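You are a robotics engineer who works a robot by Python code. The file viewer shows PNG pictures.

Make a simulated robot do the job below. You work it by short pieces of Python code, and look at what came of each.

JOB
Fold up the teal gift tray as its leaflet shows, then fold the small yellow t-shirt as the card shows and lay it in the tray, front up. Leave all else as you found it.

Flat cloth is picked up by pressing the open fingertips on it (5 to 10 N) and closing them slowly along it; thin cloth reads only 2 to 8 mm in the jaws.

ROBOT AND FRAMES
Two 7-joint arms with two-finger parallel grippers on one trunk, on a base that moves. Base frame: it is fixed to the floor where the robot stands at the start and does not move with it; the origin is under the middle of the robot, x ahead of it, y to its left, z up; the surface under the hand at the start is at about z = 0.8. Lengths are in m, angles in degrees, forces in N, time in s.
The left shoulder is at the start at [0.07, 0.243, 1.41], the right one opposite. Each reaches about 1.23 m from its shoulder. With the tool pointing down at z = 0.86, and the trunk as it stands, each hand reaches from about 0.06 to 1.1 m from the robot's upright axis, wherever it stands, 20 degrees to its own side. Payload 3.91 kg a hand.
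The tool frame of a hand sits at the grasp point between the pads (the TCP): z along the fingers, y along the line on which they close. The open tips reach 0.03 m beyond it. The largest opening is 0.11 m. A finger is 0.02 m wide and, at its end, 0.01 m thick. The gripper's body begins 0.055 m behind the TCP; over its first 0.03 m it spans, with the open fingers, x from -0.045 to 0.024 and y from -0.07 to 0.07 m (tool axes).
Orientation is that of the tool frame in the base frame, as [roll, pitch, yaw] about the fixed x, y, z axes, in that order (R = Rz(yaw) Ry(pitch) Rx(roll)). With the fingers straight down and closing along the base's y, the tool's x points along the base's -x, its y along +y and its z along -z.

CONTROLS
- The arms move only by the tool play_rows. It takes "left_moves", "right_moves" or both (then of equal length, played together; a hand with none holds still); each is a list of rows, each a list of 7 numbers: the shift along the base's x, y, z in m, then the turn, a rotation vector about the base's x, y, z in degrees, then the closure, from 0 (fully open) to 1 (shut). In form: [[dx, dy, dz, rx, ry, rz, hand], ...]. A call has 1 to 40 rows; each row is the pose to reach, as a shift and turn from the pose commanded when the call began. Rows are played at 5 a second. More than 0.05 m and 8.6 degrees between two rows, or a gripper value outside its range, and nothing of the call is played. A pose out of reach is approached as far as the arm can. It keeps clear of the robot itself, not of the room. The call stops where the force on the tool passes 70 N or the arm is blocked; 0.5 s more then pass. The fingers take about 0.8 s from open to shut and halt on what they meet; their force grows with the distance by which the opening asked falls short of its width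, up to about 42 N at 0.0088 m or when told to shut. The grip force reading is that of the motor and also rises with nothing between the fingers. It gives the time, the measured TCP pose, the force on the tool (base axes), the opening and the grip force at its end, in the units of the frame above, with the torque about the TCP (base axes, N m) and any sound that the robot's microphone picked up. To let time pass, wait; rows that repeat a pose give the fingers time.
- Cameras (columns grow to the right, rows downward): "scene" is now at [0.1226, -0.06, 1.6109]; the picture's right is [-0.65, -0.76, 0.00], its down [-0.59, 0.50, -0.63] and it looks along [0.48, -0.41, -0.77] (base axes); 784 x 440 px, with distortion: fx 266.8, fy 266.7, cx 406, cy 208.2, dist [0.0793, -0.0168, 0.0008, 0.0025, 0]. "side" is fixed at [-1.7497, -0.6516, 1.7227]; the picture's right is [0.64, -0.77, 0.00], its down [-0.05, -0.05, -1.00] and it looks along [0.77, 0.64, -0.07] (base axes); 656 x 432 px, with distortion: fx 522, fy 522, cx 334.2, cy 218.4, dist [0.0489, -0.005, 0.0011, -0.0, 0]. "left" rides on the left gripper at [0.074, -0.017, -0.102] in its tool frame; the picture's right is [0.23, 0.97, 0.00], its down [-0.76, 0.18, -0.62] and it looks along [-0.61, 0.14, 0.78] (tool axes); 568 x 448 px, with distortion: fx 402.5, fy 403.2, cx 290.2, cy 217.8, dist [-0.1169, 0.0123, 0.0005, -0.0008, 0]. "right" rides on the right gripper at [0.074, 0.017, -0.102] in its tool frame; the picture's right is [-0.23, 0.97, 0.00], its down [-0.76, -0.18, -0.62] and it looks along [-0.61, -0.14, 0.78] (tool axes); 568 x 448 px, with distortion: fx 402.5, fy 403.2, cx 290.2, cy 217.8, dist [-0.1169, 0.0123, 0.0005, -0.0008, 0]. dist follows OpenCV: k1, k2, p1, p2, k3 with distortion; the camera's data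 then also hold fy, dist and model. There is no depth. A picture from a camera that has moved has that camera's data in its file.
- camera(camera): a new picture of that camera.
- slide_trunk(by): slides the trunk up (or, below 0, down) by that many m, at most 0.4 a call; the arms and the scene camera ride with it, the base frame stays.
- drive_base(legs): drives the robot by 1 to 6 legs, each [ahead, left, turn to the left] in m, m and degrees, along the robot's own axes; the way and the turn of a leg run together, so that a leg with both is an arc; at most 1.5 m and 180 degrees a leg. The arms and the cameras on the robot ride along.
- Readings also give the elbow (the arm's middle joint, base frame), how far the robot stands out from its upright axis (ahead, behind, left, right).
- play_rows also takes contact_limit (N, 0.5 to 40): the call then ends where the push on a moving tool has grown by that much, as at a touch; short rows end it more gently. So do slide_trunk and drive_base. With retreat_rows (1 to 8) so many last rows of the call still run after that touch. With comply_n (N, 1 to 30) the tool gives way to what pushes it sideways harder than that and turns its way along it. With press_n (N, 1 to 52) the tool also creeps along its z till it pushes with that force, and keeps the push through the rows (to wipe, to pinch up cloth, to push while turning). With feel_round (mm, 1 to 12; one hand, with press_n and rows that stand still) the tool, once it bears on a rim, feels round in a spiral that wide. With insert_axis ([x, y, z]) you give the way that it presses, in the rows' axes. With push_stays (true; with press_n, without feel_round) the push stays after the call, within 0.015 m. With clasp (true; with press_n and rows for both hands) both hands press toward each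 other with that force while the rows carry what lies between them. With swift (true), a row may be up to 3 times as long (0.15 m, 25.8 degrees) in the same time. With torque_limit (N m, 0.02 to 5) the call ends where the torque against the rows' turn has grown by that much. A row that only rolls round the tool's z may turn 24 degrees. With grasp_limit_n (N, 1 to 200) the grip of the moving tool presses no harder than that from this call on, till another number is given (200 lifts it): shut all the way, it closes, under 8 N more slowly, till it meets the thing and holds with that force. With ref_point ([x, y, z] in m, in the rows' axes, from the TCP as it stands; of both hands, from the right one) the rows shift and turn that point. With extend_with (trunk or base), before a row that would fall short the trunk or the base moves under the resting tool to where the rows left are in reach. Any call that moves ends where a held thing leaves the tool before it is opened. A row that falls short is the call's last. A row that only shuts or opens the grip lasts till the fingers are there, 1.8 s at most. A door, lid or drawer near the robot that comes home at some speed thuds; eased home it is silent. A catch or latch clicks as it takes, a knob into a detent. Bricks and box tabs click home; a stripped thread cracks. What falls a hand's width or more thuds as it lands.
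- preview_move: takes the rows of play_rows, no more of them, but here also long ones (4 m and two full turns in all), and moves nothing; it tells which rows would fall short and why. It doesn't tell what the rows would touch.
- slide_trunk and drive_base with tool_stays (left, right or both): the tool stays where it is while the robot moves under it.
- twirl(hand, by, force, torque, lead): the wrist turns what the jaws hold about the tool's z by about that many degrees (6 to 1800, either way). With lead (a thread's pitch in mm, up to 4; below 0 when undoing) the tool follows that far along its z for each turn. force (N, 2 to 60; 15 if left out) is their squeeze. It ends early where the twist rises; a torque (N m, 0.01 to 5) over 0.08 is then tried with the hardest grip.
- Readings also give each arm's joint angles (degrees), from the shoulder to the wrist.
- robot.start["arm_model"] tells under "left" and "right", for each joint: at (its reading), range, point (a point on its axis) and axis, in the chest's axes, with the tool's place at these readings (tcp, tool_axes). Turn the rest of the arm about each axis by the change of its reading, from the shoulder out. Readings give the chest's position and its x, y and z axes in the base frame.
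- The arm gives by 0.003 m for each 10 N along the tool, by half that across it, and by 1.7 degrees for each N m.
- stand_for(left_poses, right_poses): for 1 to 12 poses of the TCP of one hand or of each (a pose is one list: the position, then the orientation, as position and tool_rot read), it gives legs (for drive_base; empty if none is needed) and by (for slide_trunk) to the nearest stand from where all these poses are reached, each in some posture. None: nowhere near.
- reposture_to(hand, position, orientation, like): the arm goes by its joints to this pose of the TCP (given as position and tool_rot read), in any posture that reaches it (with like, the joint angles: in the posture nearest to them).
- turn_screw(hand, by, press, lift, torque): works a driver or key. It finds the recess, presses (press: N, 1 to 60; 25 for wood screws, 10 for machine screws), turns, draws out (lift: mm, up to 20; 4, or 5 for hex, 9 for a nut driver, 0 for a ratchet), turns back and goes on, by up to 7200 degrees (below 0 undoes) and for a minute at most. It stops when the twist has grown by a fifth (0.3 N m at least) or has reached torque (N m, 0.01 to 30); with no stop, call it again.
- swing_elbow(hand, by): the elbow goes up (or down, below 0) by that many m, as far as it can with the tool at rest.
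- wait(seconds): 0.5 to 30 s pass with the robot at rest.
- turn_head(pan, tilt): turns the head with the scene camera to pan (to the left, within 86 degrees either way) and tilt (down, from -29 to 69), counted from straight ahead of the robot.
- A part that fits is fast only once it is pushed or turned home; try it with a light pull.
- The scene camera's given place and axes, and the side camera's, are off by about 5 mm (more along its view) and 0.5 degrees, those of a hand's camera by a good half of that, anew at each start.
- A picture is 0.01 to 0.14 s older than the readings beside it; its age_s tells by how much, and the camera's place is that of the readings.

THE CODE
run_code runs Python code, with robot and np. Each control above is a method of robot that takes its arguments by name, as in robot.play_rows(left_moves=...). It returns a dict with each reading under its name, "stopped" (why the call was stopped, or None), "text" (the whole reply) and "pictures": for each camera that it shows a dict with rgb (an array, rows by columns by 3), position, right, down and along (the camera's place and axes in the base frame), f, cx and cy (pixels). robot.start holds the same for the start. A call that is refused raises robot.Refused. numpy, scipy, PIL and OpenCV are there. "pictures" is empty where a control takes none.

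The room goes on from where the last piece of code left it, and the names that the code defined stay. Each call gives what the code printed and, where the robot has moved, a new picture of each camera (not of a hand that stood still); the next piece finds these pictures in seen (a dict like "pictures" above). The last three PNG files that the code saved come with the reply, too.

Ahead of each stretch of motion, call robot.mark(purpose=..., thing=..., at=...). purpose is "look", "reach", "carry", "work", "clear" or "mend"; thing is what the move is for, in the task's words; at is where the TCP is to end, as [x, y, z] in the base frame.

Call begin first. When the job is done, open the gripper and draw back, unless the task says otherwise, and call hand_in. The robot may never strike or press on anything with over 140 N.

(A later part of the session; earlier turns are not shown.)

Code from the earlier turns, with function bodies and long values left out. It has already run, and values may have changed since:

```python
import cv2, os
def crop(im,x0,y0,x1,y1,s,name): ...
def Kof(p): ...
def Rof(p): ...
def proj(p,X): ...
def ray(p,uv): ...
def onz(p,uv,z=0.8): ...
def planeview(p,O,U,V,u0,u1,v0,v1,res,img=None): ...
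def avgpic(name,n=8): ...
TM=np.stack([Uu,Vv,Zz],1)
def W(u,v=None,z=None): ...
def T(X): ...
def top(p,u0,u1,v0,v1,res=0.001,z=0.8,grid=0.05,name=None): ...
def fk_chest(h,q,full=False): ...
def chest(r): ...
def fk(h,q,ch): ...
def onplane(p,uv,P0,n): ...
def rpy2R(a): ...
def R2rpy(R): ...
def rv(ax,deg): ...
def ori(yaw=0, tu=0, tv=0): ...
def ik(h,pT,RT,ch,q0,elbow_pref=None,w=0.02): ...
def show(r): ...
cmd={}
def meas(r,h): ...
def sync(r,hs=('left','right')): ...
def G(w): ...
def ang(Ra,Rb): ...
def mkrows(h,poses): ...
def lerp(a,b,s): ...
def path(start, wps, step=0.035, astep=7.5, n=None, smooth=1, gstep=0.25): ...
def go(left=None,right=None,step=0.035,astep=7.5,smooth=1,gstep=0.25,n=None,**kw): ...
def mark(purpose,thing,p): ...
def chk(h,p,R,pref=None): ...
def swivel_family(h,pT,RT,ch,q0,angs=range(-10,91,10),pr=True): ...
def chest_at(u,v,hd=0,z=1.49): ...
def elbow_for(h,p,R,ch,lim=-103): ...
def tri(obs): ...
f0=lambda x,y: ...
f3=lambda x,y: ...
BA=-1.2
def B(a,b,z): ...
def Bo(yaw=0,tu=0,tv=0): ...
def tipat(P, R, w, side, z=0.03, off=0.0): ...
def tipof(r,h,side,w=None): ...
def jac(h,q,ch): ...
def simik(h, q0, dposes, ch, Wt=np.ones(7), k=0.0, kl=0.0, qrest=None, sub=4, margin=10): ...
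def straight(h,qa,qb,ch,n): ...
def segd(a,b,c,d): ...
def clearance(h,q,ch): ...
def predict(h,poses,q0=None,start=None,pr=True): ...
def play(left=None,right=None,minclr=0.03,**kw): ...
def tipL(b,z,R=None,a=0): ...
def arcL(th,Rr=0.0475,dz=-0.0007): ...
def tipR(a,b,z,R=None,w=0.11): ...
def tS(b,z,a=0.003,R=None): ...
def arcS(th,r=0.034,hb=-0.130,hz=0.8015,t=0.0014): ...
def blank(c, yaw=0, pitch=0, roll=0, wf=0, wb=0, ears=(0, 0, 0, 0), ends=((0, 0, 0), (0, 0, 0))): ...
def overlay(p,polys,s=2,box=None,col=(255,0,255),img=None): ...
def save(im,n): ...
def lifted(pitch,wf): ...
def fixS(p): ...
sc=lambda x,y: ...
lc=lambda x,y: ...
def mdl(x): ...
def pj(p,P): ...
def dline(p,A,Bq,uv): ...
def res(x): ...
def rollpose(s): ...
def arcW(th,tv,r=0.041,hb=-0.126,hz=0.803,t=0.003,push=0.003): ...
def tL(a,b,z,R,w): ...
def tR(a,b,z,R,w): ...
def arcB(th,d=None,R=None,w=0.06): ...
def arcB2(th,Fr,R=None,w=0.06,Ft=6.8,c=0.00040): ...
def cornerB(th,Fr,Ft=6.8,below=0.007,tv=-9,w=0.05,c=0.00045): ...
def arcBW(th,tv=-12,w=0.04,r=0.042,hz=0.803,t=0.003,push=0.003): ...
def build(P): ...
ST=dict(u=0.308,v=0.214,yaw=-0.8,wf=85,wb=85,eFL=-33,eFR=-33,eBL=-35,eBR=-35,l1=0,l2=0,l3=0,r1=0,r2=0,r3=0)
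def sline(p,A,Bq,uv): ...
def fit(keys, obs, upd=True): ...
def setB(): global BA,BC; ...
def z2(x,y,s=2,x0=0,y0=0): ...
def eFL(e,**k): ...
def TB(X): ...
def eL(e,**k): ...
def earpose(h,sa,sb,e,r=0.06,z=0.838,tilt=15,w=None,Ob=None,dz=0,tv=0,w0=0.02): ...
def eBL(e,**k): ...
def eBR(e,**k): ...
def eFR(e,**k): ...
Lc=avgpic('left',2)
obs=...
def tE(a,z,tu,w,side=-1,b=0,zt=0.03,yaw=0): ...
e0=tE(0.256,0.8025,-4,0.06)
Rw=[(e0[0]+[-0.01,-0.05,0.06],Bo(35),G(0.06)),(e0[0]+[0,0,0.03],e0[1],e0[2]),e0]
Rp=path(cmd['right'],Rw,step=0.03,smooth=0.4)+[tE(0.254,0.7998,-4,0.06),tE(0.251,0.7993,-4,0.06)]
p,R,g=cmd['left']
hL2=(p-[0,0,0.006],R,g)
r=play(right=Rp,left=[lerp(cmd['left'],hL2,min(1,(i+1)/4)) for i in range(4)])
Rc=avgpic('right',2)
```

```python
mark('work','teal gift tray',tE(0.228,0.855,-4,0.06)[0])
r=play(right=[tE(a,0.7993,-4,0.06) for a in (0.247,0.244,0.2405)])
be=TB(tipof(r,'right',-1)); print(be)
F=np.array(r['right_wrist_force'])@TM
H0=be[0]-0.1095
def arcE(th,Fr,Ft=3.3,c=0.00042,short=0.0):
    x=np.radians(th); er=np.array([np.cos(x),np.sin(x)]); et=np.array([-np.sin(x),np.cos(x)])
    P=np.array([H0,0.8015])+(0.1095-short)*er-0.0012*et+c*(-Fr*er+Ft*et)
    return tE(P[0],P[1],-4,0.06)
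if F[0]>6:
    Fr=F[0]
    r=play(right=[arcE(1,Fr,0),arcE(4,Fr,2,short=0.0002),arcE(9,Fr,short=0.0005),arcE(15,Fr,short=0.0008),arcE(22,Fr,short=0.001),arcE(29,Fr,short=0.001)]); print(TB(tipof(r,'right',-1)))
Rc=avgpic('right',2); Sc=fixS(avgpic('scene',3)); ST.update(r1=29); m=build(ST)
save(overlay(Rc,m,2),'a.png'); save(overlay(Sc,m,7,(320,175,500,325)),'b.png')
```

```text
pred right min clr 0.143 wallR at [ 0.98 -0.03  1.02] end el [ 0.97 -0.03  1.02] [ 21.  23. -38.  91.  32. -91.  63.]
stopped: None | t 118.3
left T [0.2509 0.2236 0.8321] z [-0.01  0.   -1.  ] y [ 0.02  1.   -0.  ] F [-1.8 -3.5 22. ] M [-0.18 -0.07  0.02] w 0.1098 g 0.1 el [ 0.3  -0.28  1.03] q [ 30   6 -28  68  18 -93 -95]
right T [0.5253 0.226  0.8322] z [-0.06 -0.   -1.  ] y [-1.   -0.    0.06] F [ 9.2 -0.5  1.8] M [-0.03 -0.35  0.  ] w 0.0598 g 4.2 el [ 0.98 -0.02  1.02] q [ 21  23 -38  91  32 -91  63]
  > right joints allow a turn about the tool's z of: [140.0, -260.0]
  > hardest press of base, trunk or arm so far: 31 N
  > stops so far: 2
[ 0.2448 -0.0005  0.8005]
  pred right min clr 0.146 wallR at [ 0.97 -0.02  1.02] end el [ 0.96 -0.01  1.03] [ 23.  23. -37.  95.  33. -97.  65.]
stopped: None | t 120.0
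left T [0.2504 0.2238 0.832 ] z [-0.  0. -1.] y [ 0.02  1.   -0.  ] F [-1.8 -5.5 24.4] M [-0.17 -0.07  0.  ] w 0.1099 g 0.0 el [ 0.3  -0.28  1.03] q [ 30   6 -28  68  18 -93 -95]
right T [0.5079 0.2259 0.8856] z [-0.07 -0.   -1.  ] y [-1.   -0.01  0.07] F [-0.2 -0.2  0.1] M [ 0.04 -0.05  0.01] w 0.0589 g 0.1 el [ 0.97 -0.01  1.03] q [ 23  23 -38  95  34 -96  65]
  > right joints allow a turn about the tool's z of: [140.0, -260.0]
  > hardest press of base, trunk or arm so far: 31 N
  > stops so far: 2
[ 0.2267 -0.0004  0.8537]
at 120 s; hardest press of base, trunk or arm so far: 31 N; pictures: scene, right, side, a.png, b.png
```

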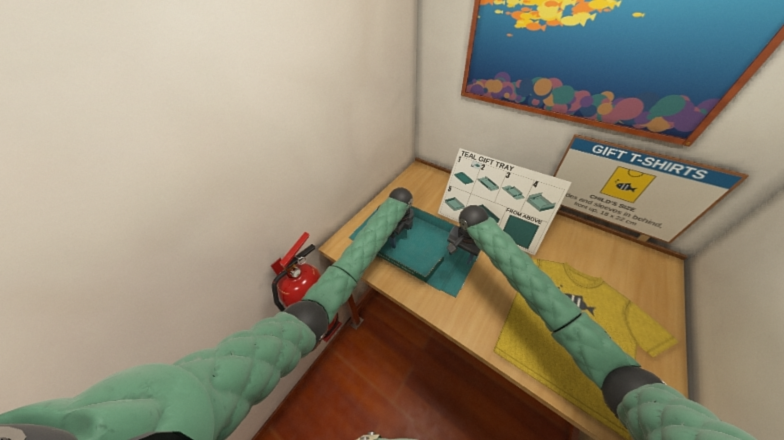

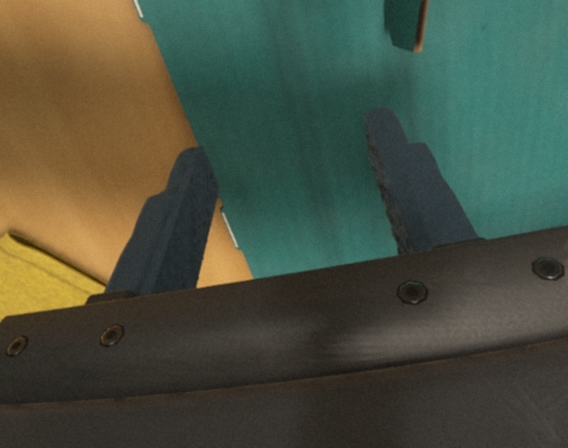

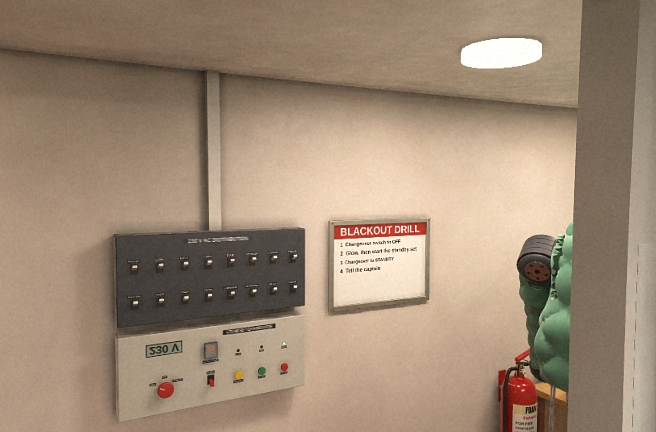

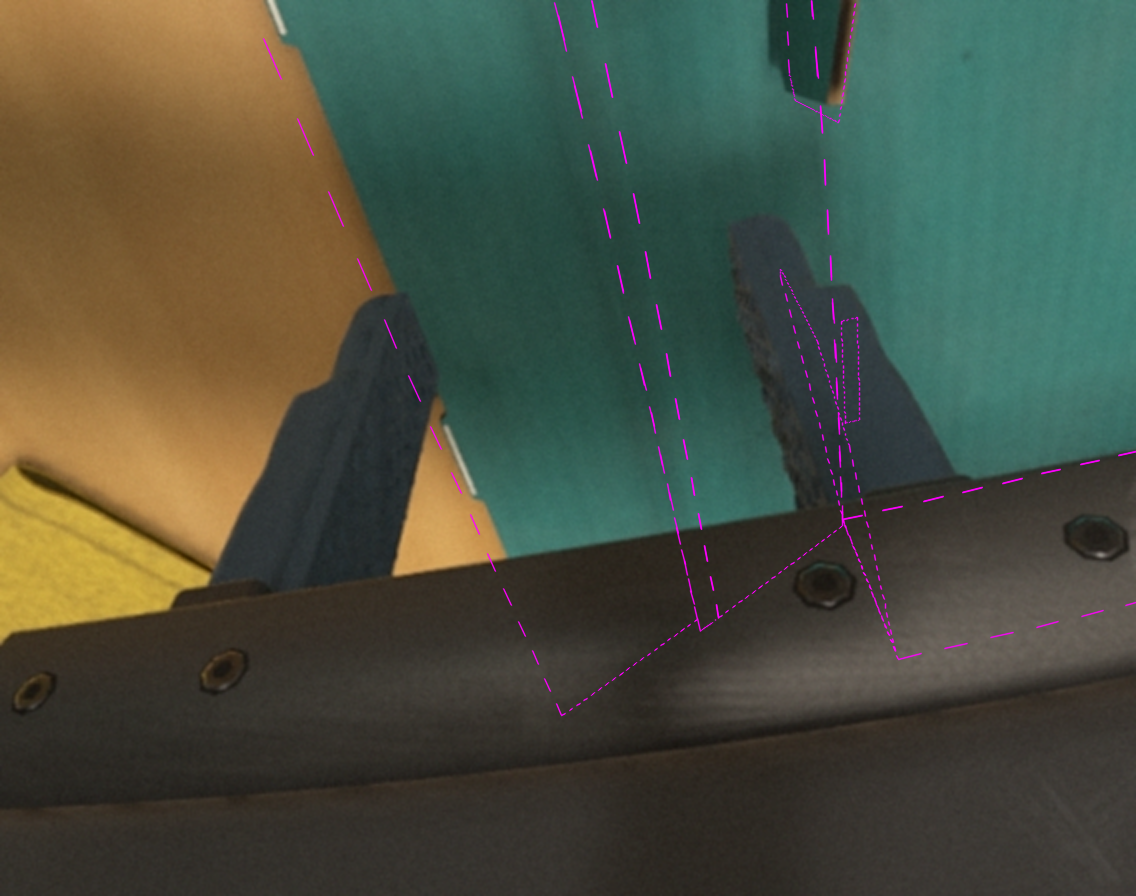

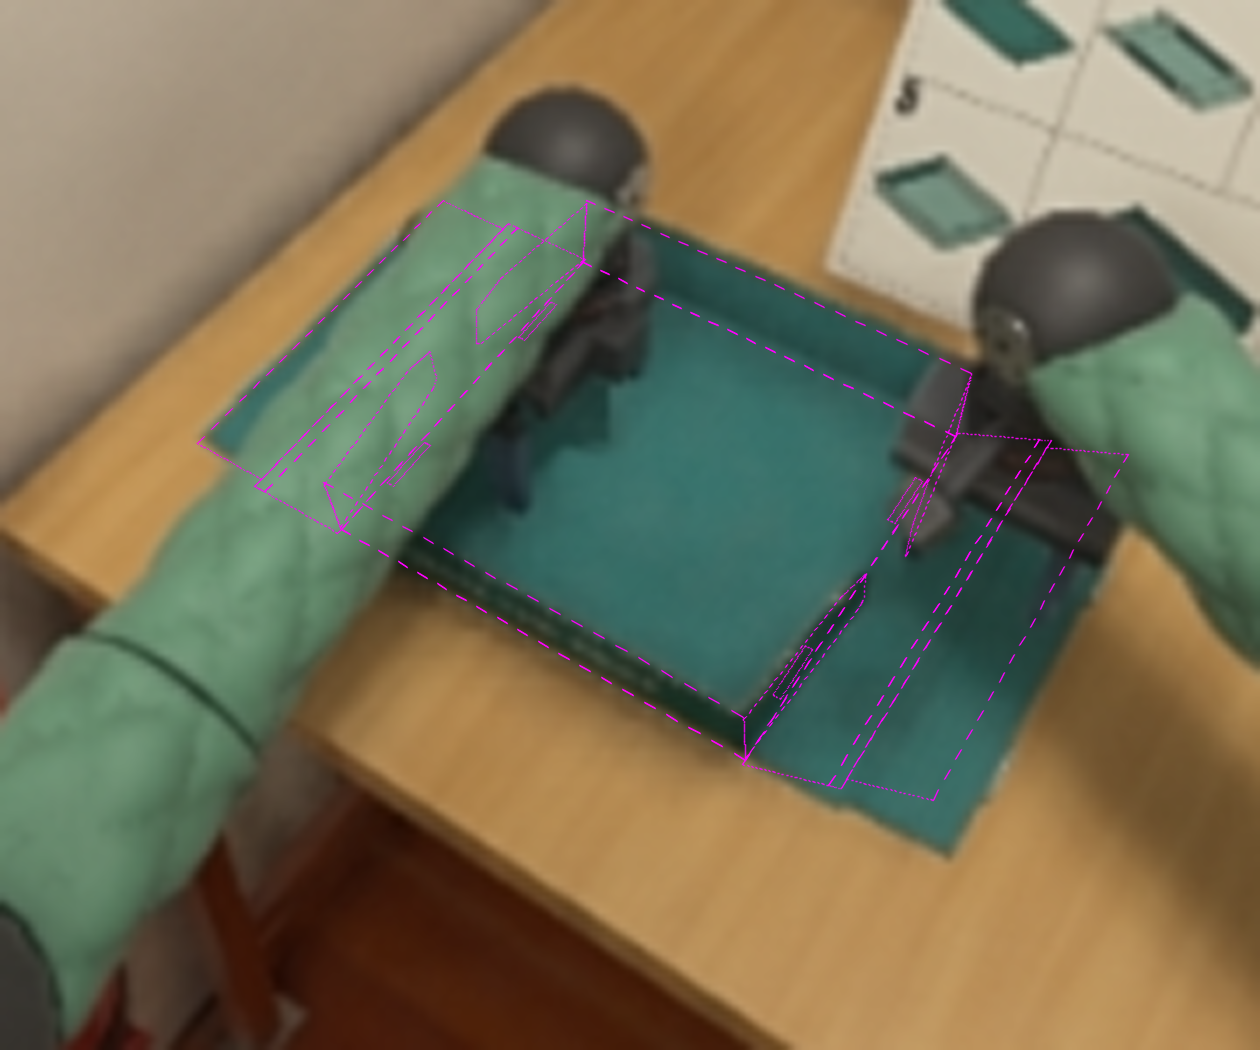

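```python
n=TM@rv([0,0,1],BA)[:,1]
for uv,b in [(z2(283,35),-0.0535),(z2(446,424),0.0535),(z2(474,492),0.0825)]:
    print(TB(T(onplane(Rc,[uv],W(B(0,b,0)),n))))
print(TB(T(onplane(Sc,[z2(948,855,7,320,175)],W(B(0,-0.121,0)),n))),TB(T(onplane(Sc,[z2(840,808,7,320,175)],W(B(0,-0.128,0)),n))))
```

```text
[[ 0.2477 -0.0535  0.7971]]
[[0.2455 0.0535 0.8035]]
[[0.2467 0.0825 0.8009]]
[[ 0.2448 -0.121   0.811 ]] [[ 0.1889 -0.128   0.8108]]
at 120 s; hardest press of base, trunk or arm so far: 31 N; pictures: none, as the robot has not moved
```

```python
Rc=avgpic('right',8); Sc=fixS(avgpic('scene',12)); Lc=avgpic('left',3); ST.update(r1=0); m=build(ST)
g=Rc['rgb'][...,1].astype(np.float32); g2=np.clip(128+(cv2.GaussianBlur(g,(0,0),1.2)/cv2.GaussianBlur(g,(0,0),14)-1)*1200,0,255).astype(np.uint8)
save(overlay(Rc,m,2,img=np.dstack([g2]*3)),'a.png'); save(overlay(Sc,m,12,(410,225,500,305)),'b.png'); save(overlay(Lc,m,2),'c.png')
```

```text
at 120 s; hardest press of base, trunk or arm so far: 31 N; pictures: a.png, b.png, c.png
```

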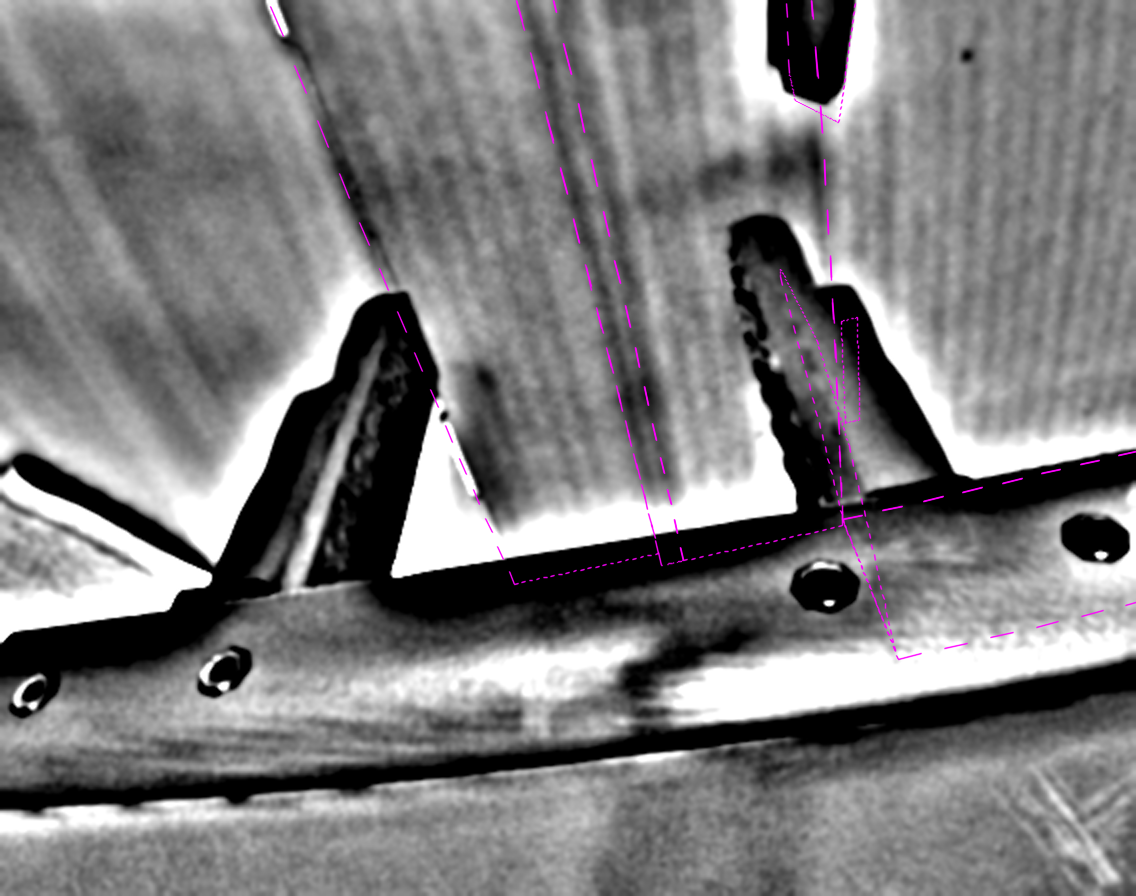

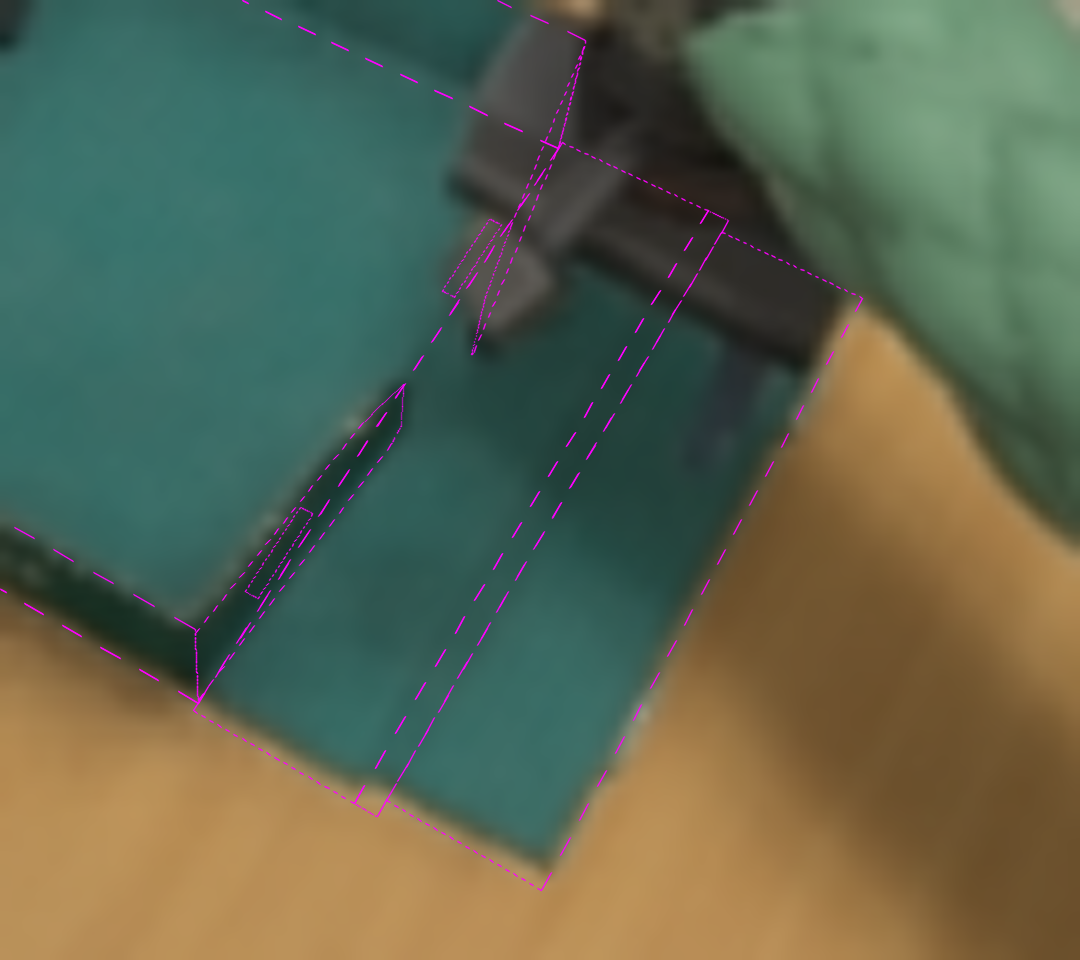

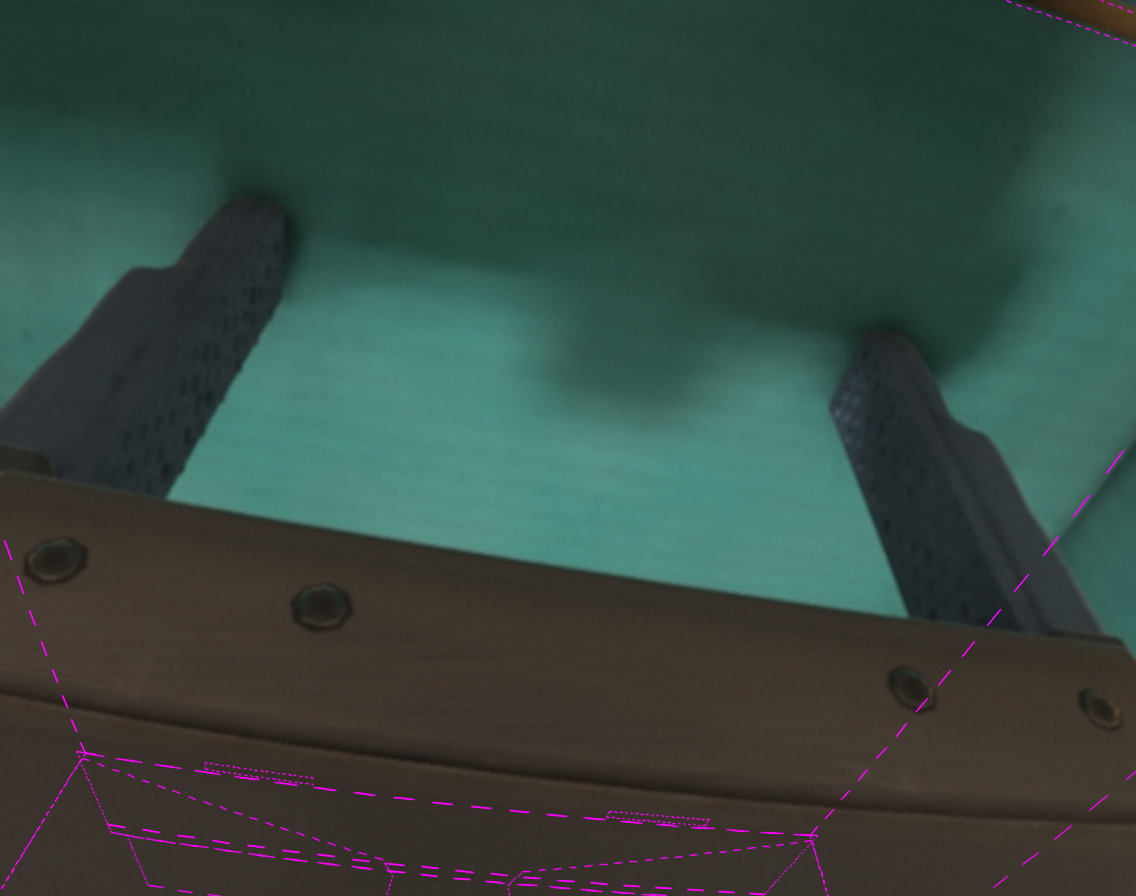

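```python
p,R,g=cmd['left']; hL3=(p-[0,0,0.005],R,g)
mark('mend','teal gift tray',tE(0.24,0.7993,-4,0.06)[0])
Rp=path(cmd['right'],[tE(0.250,0.835,-4,0.06),tE(0.254,0.804,-4,0.06)],step=0.018,smooth=0.3)+[tE(0.252,0.7995,-4,0.06),tE(0.248,0.799,-4,0.06),tE(0.244,0.799,-4,0.06),tE(0.240,0.799,-4,0.06),tE(0.2365,0.799,-4,0.06)]
r=play(right=Rp,left=[lerp(cmd['left'],hL3,min(1,(i+1)/3)) for i in range(3)])
be=TB(tipof(r,'right',-1)); print(be)
F=np.array(r['right_wrist_force'])@TM
HS=be[0]-0.054
def arcI(th,Fr,Ft,c=0.00042):
    x=np.radians(th); er=np.array([np.cos(x),np.sin(x)]); et=np.array([-np.sin(x),np.cos(x)])
    P=np.array([HS,0.8015])+0.054*er-0.0018*et+c*(-Fr*er+Ft*et)
    return tE(P[0],P[1],-4,0.06)
if F[0]>12:
    Fr=(be[0]-0.2365)/0.00042
    mark('work','teal gift tray',arcI(24,Fr,6)[0])
    r=play(right=[arcI(3,Fr,2),arcI(9,Fr,4),arcI(16,Fr,5),arcI(23,Fr,6)]); print(TB(tipof(r,'right',-1)))
Rc=avgpic('right',2); Sc=fixS(avgpic('scene',3)); ST.update(r1=3,r2=10,r3=10); m=build(ST)
save(overlay(Rc,m,2),'a.png'); save(overlay(Sc,m,12,(410,225,500,305)),'b.png')
```

```text
pred left min clr 0.124 lever at [ 0.3  -0.28  1.03] end el [ 0.3  -0.28  1.03] [ 30.   5. -28.  68.  18. -93. -95.]
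  pred right min clr 0.135 wallR at [ 0.98 -0.03  1.02] end el [ 0.97 -0.02  1.02] [ 22.  23. -38.  91.  32. -91.  63.]
stopped: None | t 122.3
left T [0.2501 0.2244 0.8321] z [-0.01  0.   -1.  ] y [0.01 1.   0.  ] F [-5.9 -8.1 32.8] M [-0.22  0.05  0.02] w 0.1099 g 0.1 el [ 0.3  -0.28  1.03] q [ 31   6 -28  68  18 -93 -96]
right T [0.5232 0.2265 0.8321] z [-0.05 -0.   -1.  ] y [-1.   -0.    0.05] F [13.9 -1.1  1.4] M [-0.02 -0.5   0.02] w 0.0605 g 6.7 el [ 0.97 -0.02  1.02] q [ 22  23 -38  90  32 -91  63]
  > left joints allow a turn about the tool's z of: [90.0, -110.0]
  > right joints allow a turn about the tool's z of: [140.0, -260.0]
  > hardest press of base, trunk or arm so far: 31 N
  > stops so far: 2
[ 0.2432 -0.0001  0.8005]
  pred right min clr 0.150 wallR at [ 0.97 -0.02  1.02] end el [ 0.97 -0.02  1.03] [ 22.  23. -38.  92.  33. -94.  64.]
stopped: None | t 123.4
left T [0.2496 0.2249 0.832 ] z [-0.01  0.   -1.  ] y [0.01 1.   0.  ] F [-4.9 -6.3 32.6] M [-0.25  0.02  0.04] w 0.1099 g 0.0 el [ 0.3  -0.28  1.03] q [ 31   6 -28  68  18 -93 -96]
right T [0.519  0.2267 0.8535] z [-0.05 -0.   -1.  ] y [-1.   -0.    0.05] F [14.   0.9  2.6] M [-0.02 -0.54  0.04] w 0.0605 g 7.4 el [ 0.97 -0.01  1.03] q [ 23  23 -38  92  33 -94  64]
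  > right joints allow a turn about the tool's z of: [140.0, -260.0]
  > hardest press of base, trunk or arm so far: 31 N
  > stops so far: 2
[0.2392 0.0002 0.8221]
at 123 s; hardest press of base, trunk or arm so far: 31 N; pictures: scene, right, side, a.png, b.png
```

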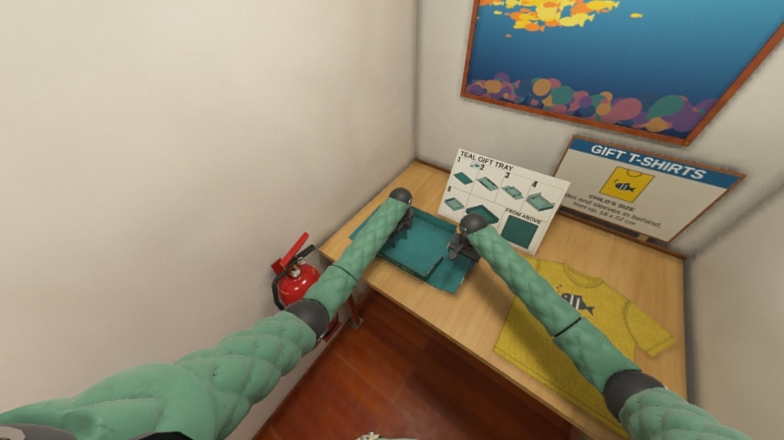

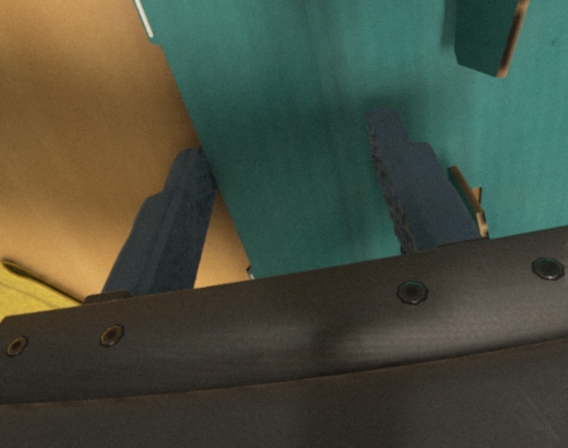

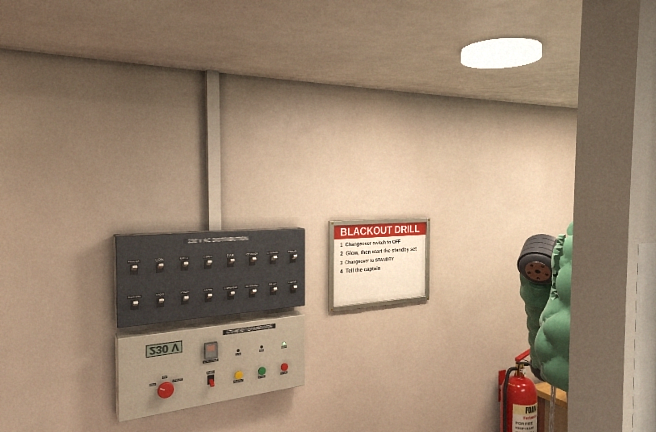

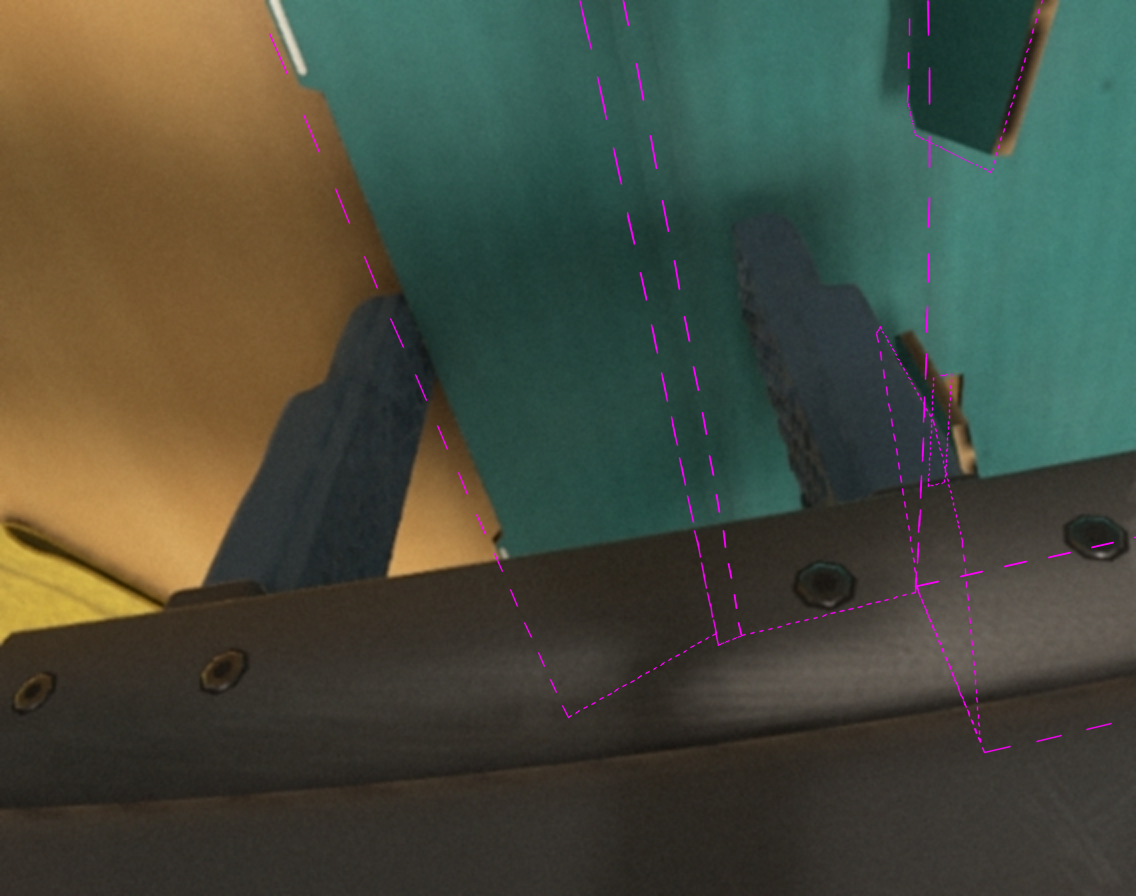

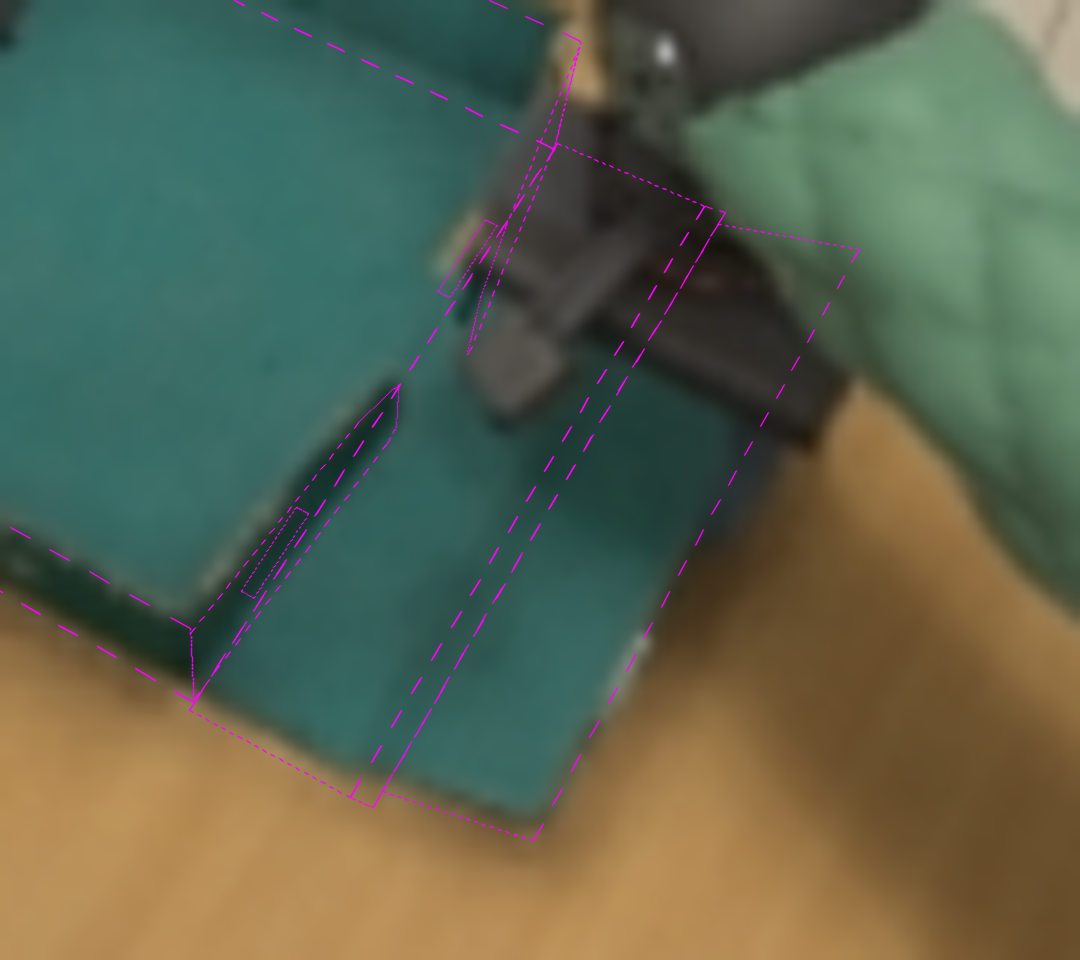

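```python
HS=0.2392-0.054*np.cos(np.radians(23))-0.0007
mark('work','teal gift tray',arcI(55,12,4)[0])
r=play(right=[arcI(31,13,3.5),arcI(39,13,4)]); print(TB(tipof(r,'right',-1)))
F=np.array(r['right_wrist_force'])@TM
if F[0]>3:
    r=play(right=[arcI(47,13,4),arcI(55,13,4)]); print(TB(tipof(r,'right',-1)))
Rc=avgpic('right',2); Sc=fixS(avgpic('scene',3)); ST.update(u=0.3065,v=0.2262,r1=0,r2=27,r3=27); m=build(ST)
save(overlay(Rc,m,2),'a.png'); save(overlay(Sc,m,12,(410,225,500,305)),'b.png')
```

```text
pred right min clr 0.153 wallR at [ 0.97 -0.02  1.03] end el [ 0.96 -0.01  1.03] [ 23.  23. -38.  93.  33. -95.  65.]
stopped: None | t 124.1
left T [0.2496 0.2249 0.832 ] z [-0.01  0.   -1.  ] y [0.01 1.   0.  ] F [-4.8 -5.8 32.2] M [-0.23  0.02  0.05] w 0.1099 g 0.0 el [ 0.3  -0.28  1.03] q [ 31   5 -28  68  18 -93 -96]
right T [0.5129 0.2266 0.8663] z [-0.05 -0.   -1.  ] y [-1.   -0.    0.05] F [15.8 -0.4  4.5] M [-0.01 -0.68  0.01] w 0.0606 g 7.9 el [ 0.96 -0.01  1.03] q [ 23  23 -38  93  33 -95  65]
  > right joints allow a turn about the tool's z of: [140.0, -260.0]
  > hardest press of base, trunk or arm so far: 31 N
  > stops so far: 2
[0.2332 0.0002 0.835 ]
  pred right min clr 0.161 table at [ 0.96 -0.01  1.03] end el [ 0.95 -0.01  1.03] [ 24.  22. -38.  93.  33. -96.  65.]
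stopped: None | t 124.9
left T [0.2496 0.225  0.832 ] z [-0.01  0.   -1.  ] y [0.01 1.   0.  ] F [-4.5 -4.8 32.3] M [-0.24  0.01  0.03] w 0.1099 g 0.1 el [ 0.3  -0.28  1.03] q [ 31   5 -28  68  18 -93 -96]
right T [0.5009 0.2266 0.8766] z [-0.05 -0.   -1.  ] y [-1.   -0.    0.05] F [11.1  0.2  7.6] M [-0.05 -0.6   0.  ] w 0.0602 g 5.1 el [ 0.95 -0.01  1.03] q [ 24  22 -38  93  33 -96  65]
  > right joints allow a turn about the tool's z of: [140.0, -260.0]
  > hardest press of base, trunk or arm so far: 31 N
  > stops so far: 2
[0.2209 0.0003 0.8452]
at 125 s; hardest press of base, trunk or arm so far: 31 N; pictures: scene, right, side, a.png, b.png
```

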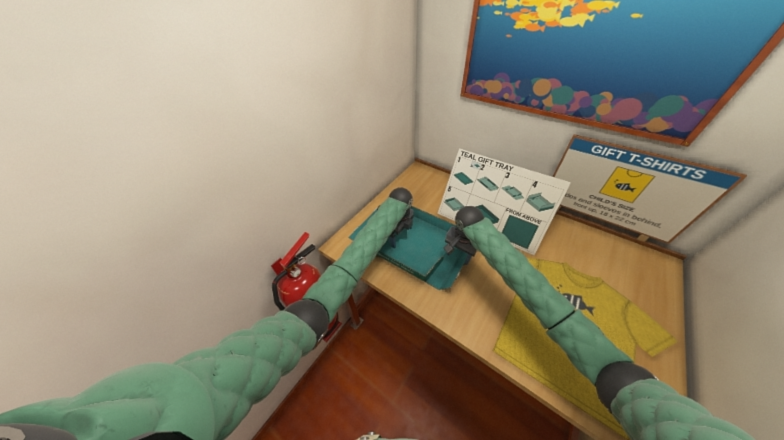

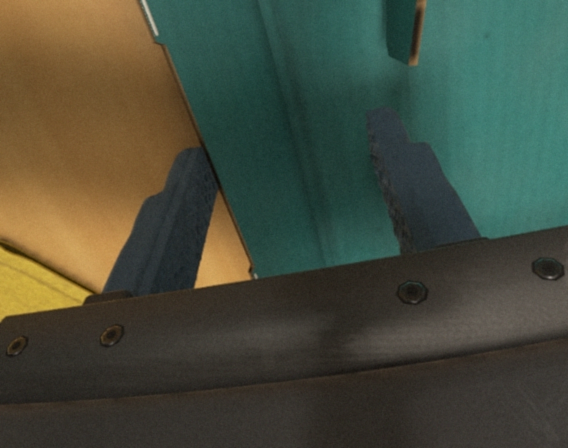

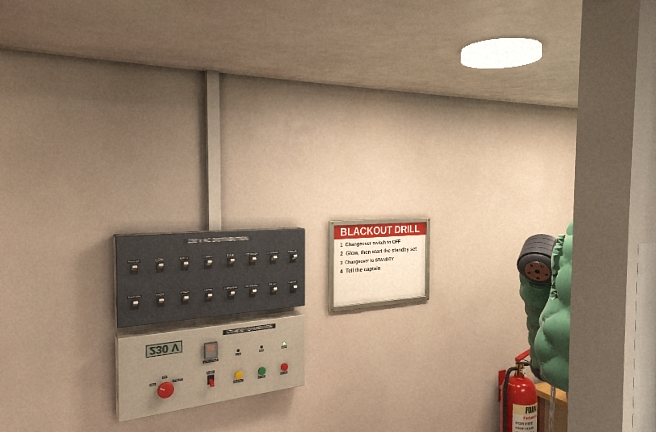

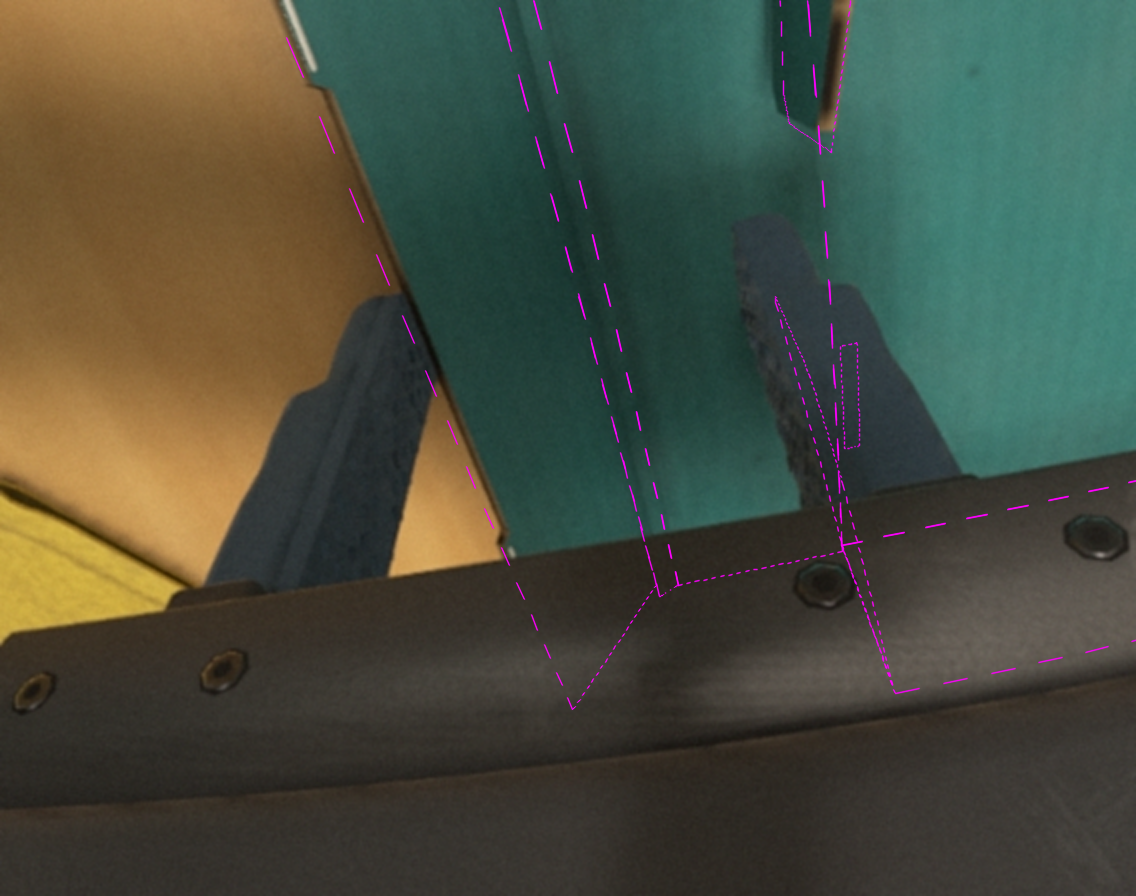

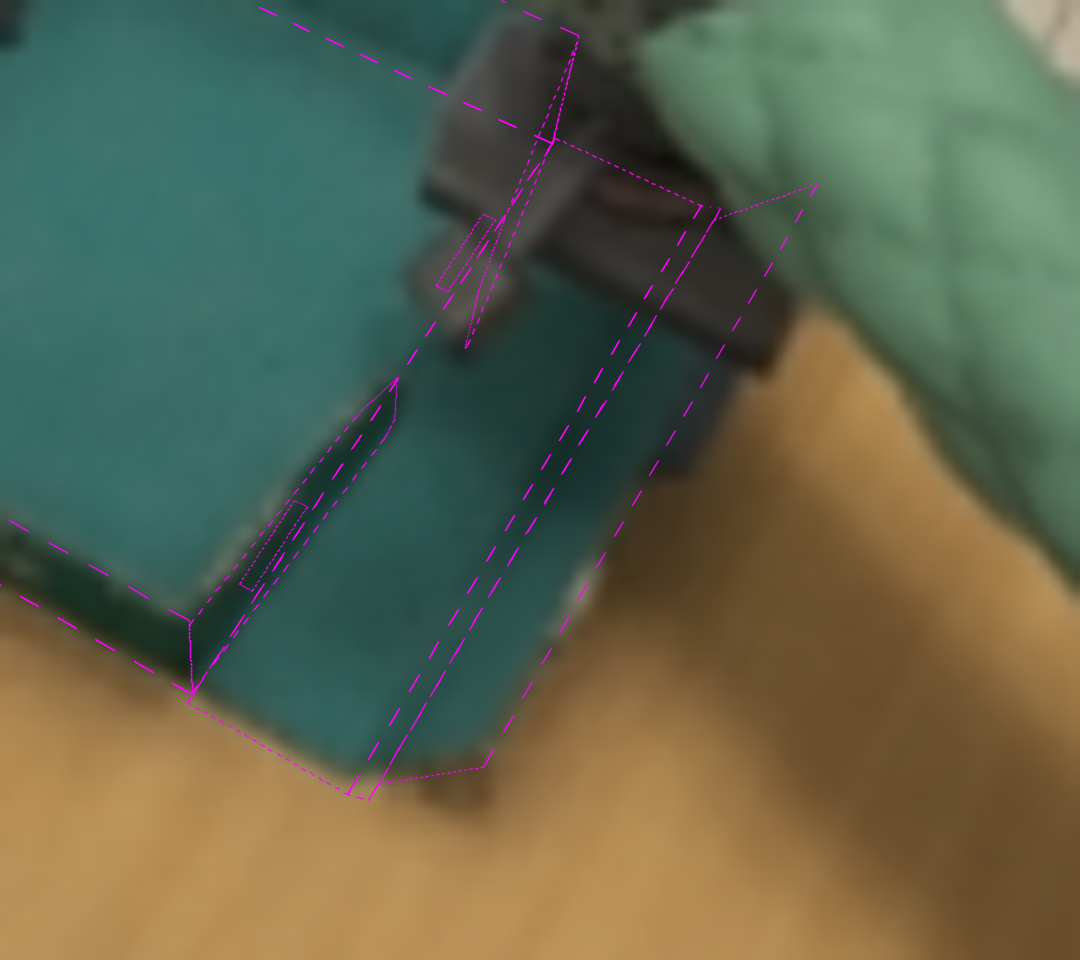

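```python
setB(); cur=TB(cmd['right'][0]+cmd['right'][1]@np.array([0,-0.03,0.03])); print(cur)
mark('work','teal gift tray',tE(0.192,0.845,-6,0.055)[0])
r=play(right=[tE(0.212,0.8435,-5,0.06),tE(0.203,0.8445,-6,0.06),tE(0.194,0.8445,-7,0.06)]); print(TB(tipof(r,'right',-1)))
Rc=avgpic('right',2); ST.update(r2=43,r3=43); save(overlay(Rc,build(ST),2),'a.png')
```

```text
[ 0.2188 -0.0017  0.8412]
  pred right min clr 0.159 table at [ 0.94 -0.01  1.03] end el [ 0.94 -0.01  1.03] [ 25.  21. -38.  92.  33. -94.  65.]
stopped: None | t 126.0
left T [0.2496 0.225  0.832 ] z [-0.01  0.   -1.  ] y [0.01 1.   0.  ] F [-3.3 -4.3 32.2] M [-0.22 -0.01  0.01] w 0.1099 g 0.1 el [ 0.3  -0.28  1.03] q [ 31   5 -28  67  18 -93 -96]
right T [0.4753 0.2264 0.8874] z [-0.1 -0.  -1. ] y [-1.   -0.01  0.1 ] F [ 5.  -5.1 20.6] M [-0.12 -0.77 -0.18] w 0.059 g 1.7 el [ 0.94 -0.01  1.03] q [ 25  20 -38  92  34 -94  65]
  > right joints allow a turn about the tool's z of: [130.0, -260.0]
  > hardest press of base, trunk or arm so far: 31 N
  > stops so far: 2
[ 0.1952 -0.0014  0.8546]
at 126 s; hardest press of base, trunk or arm so far: 31 N; pictures: scene, right, side, a.png
```

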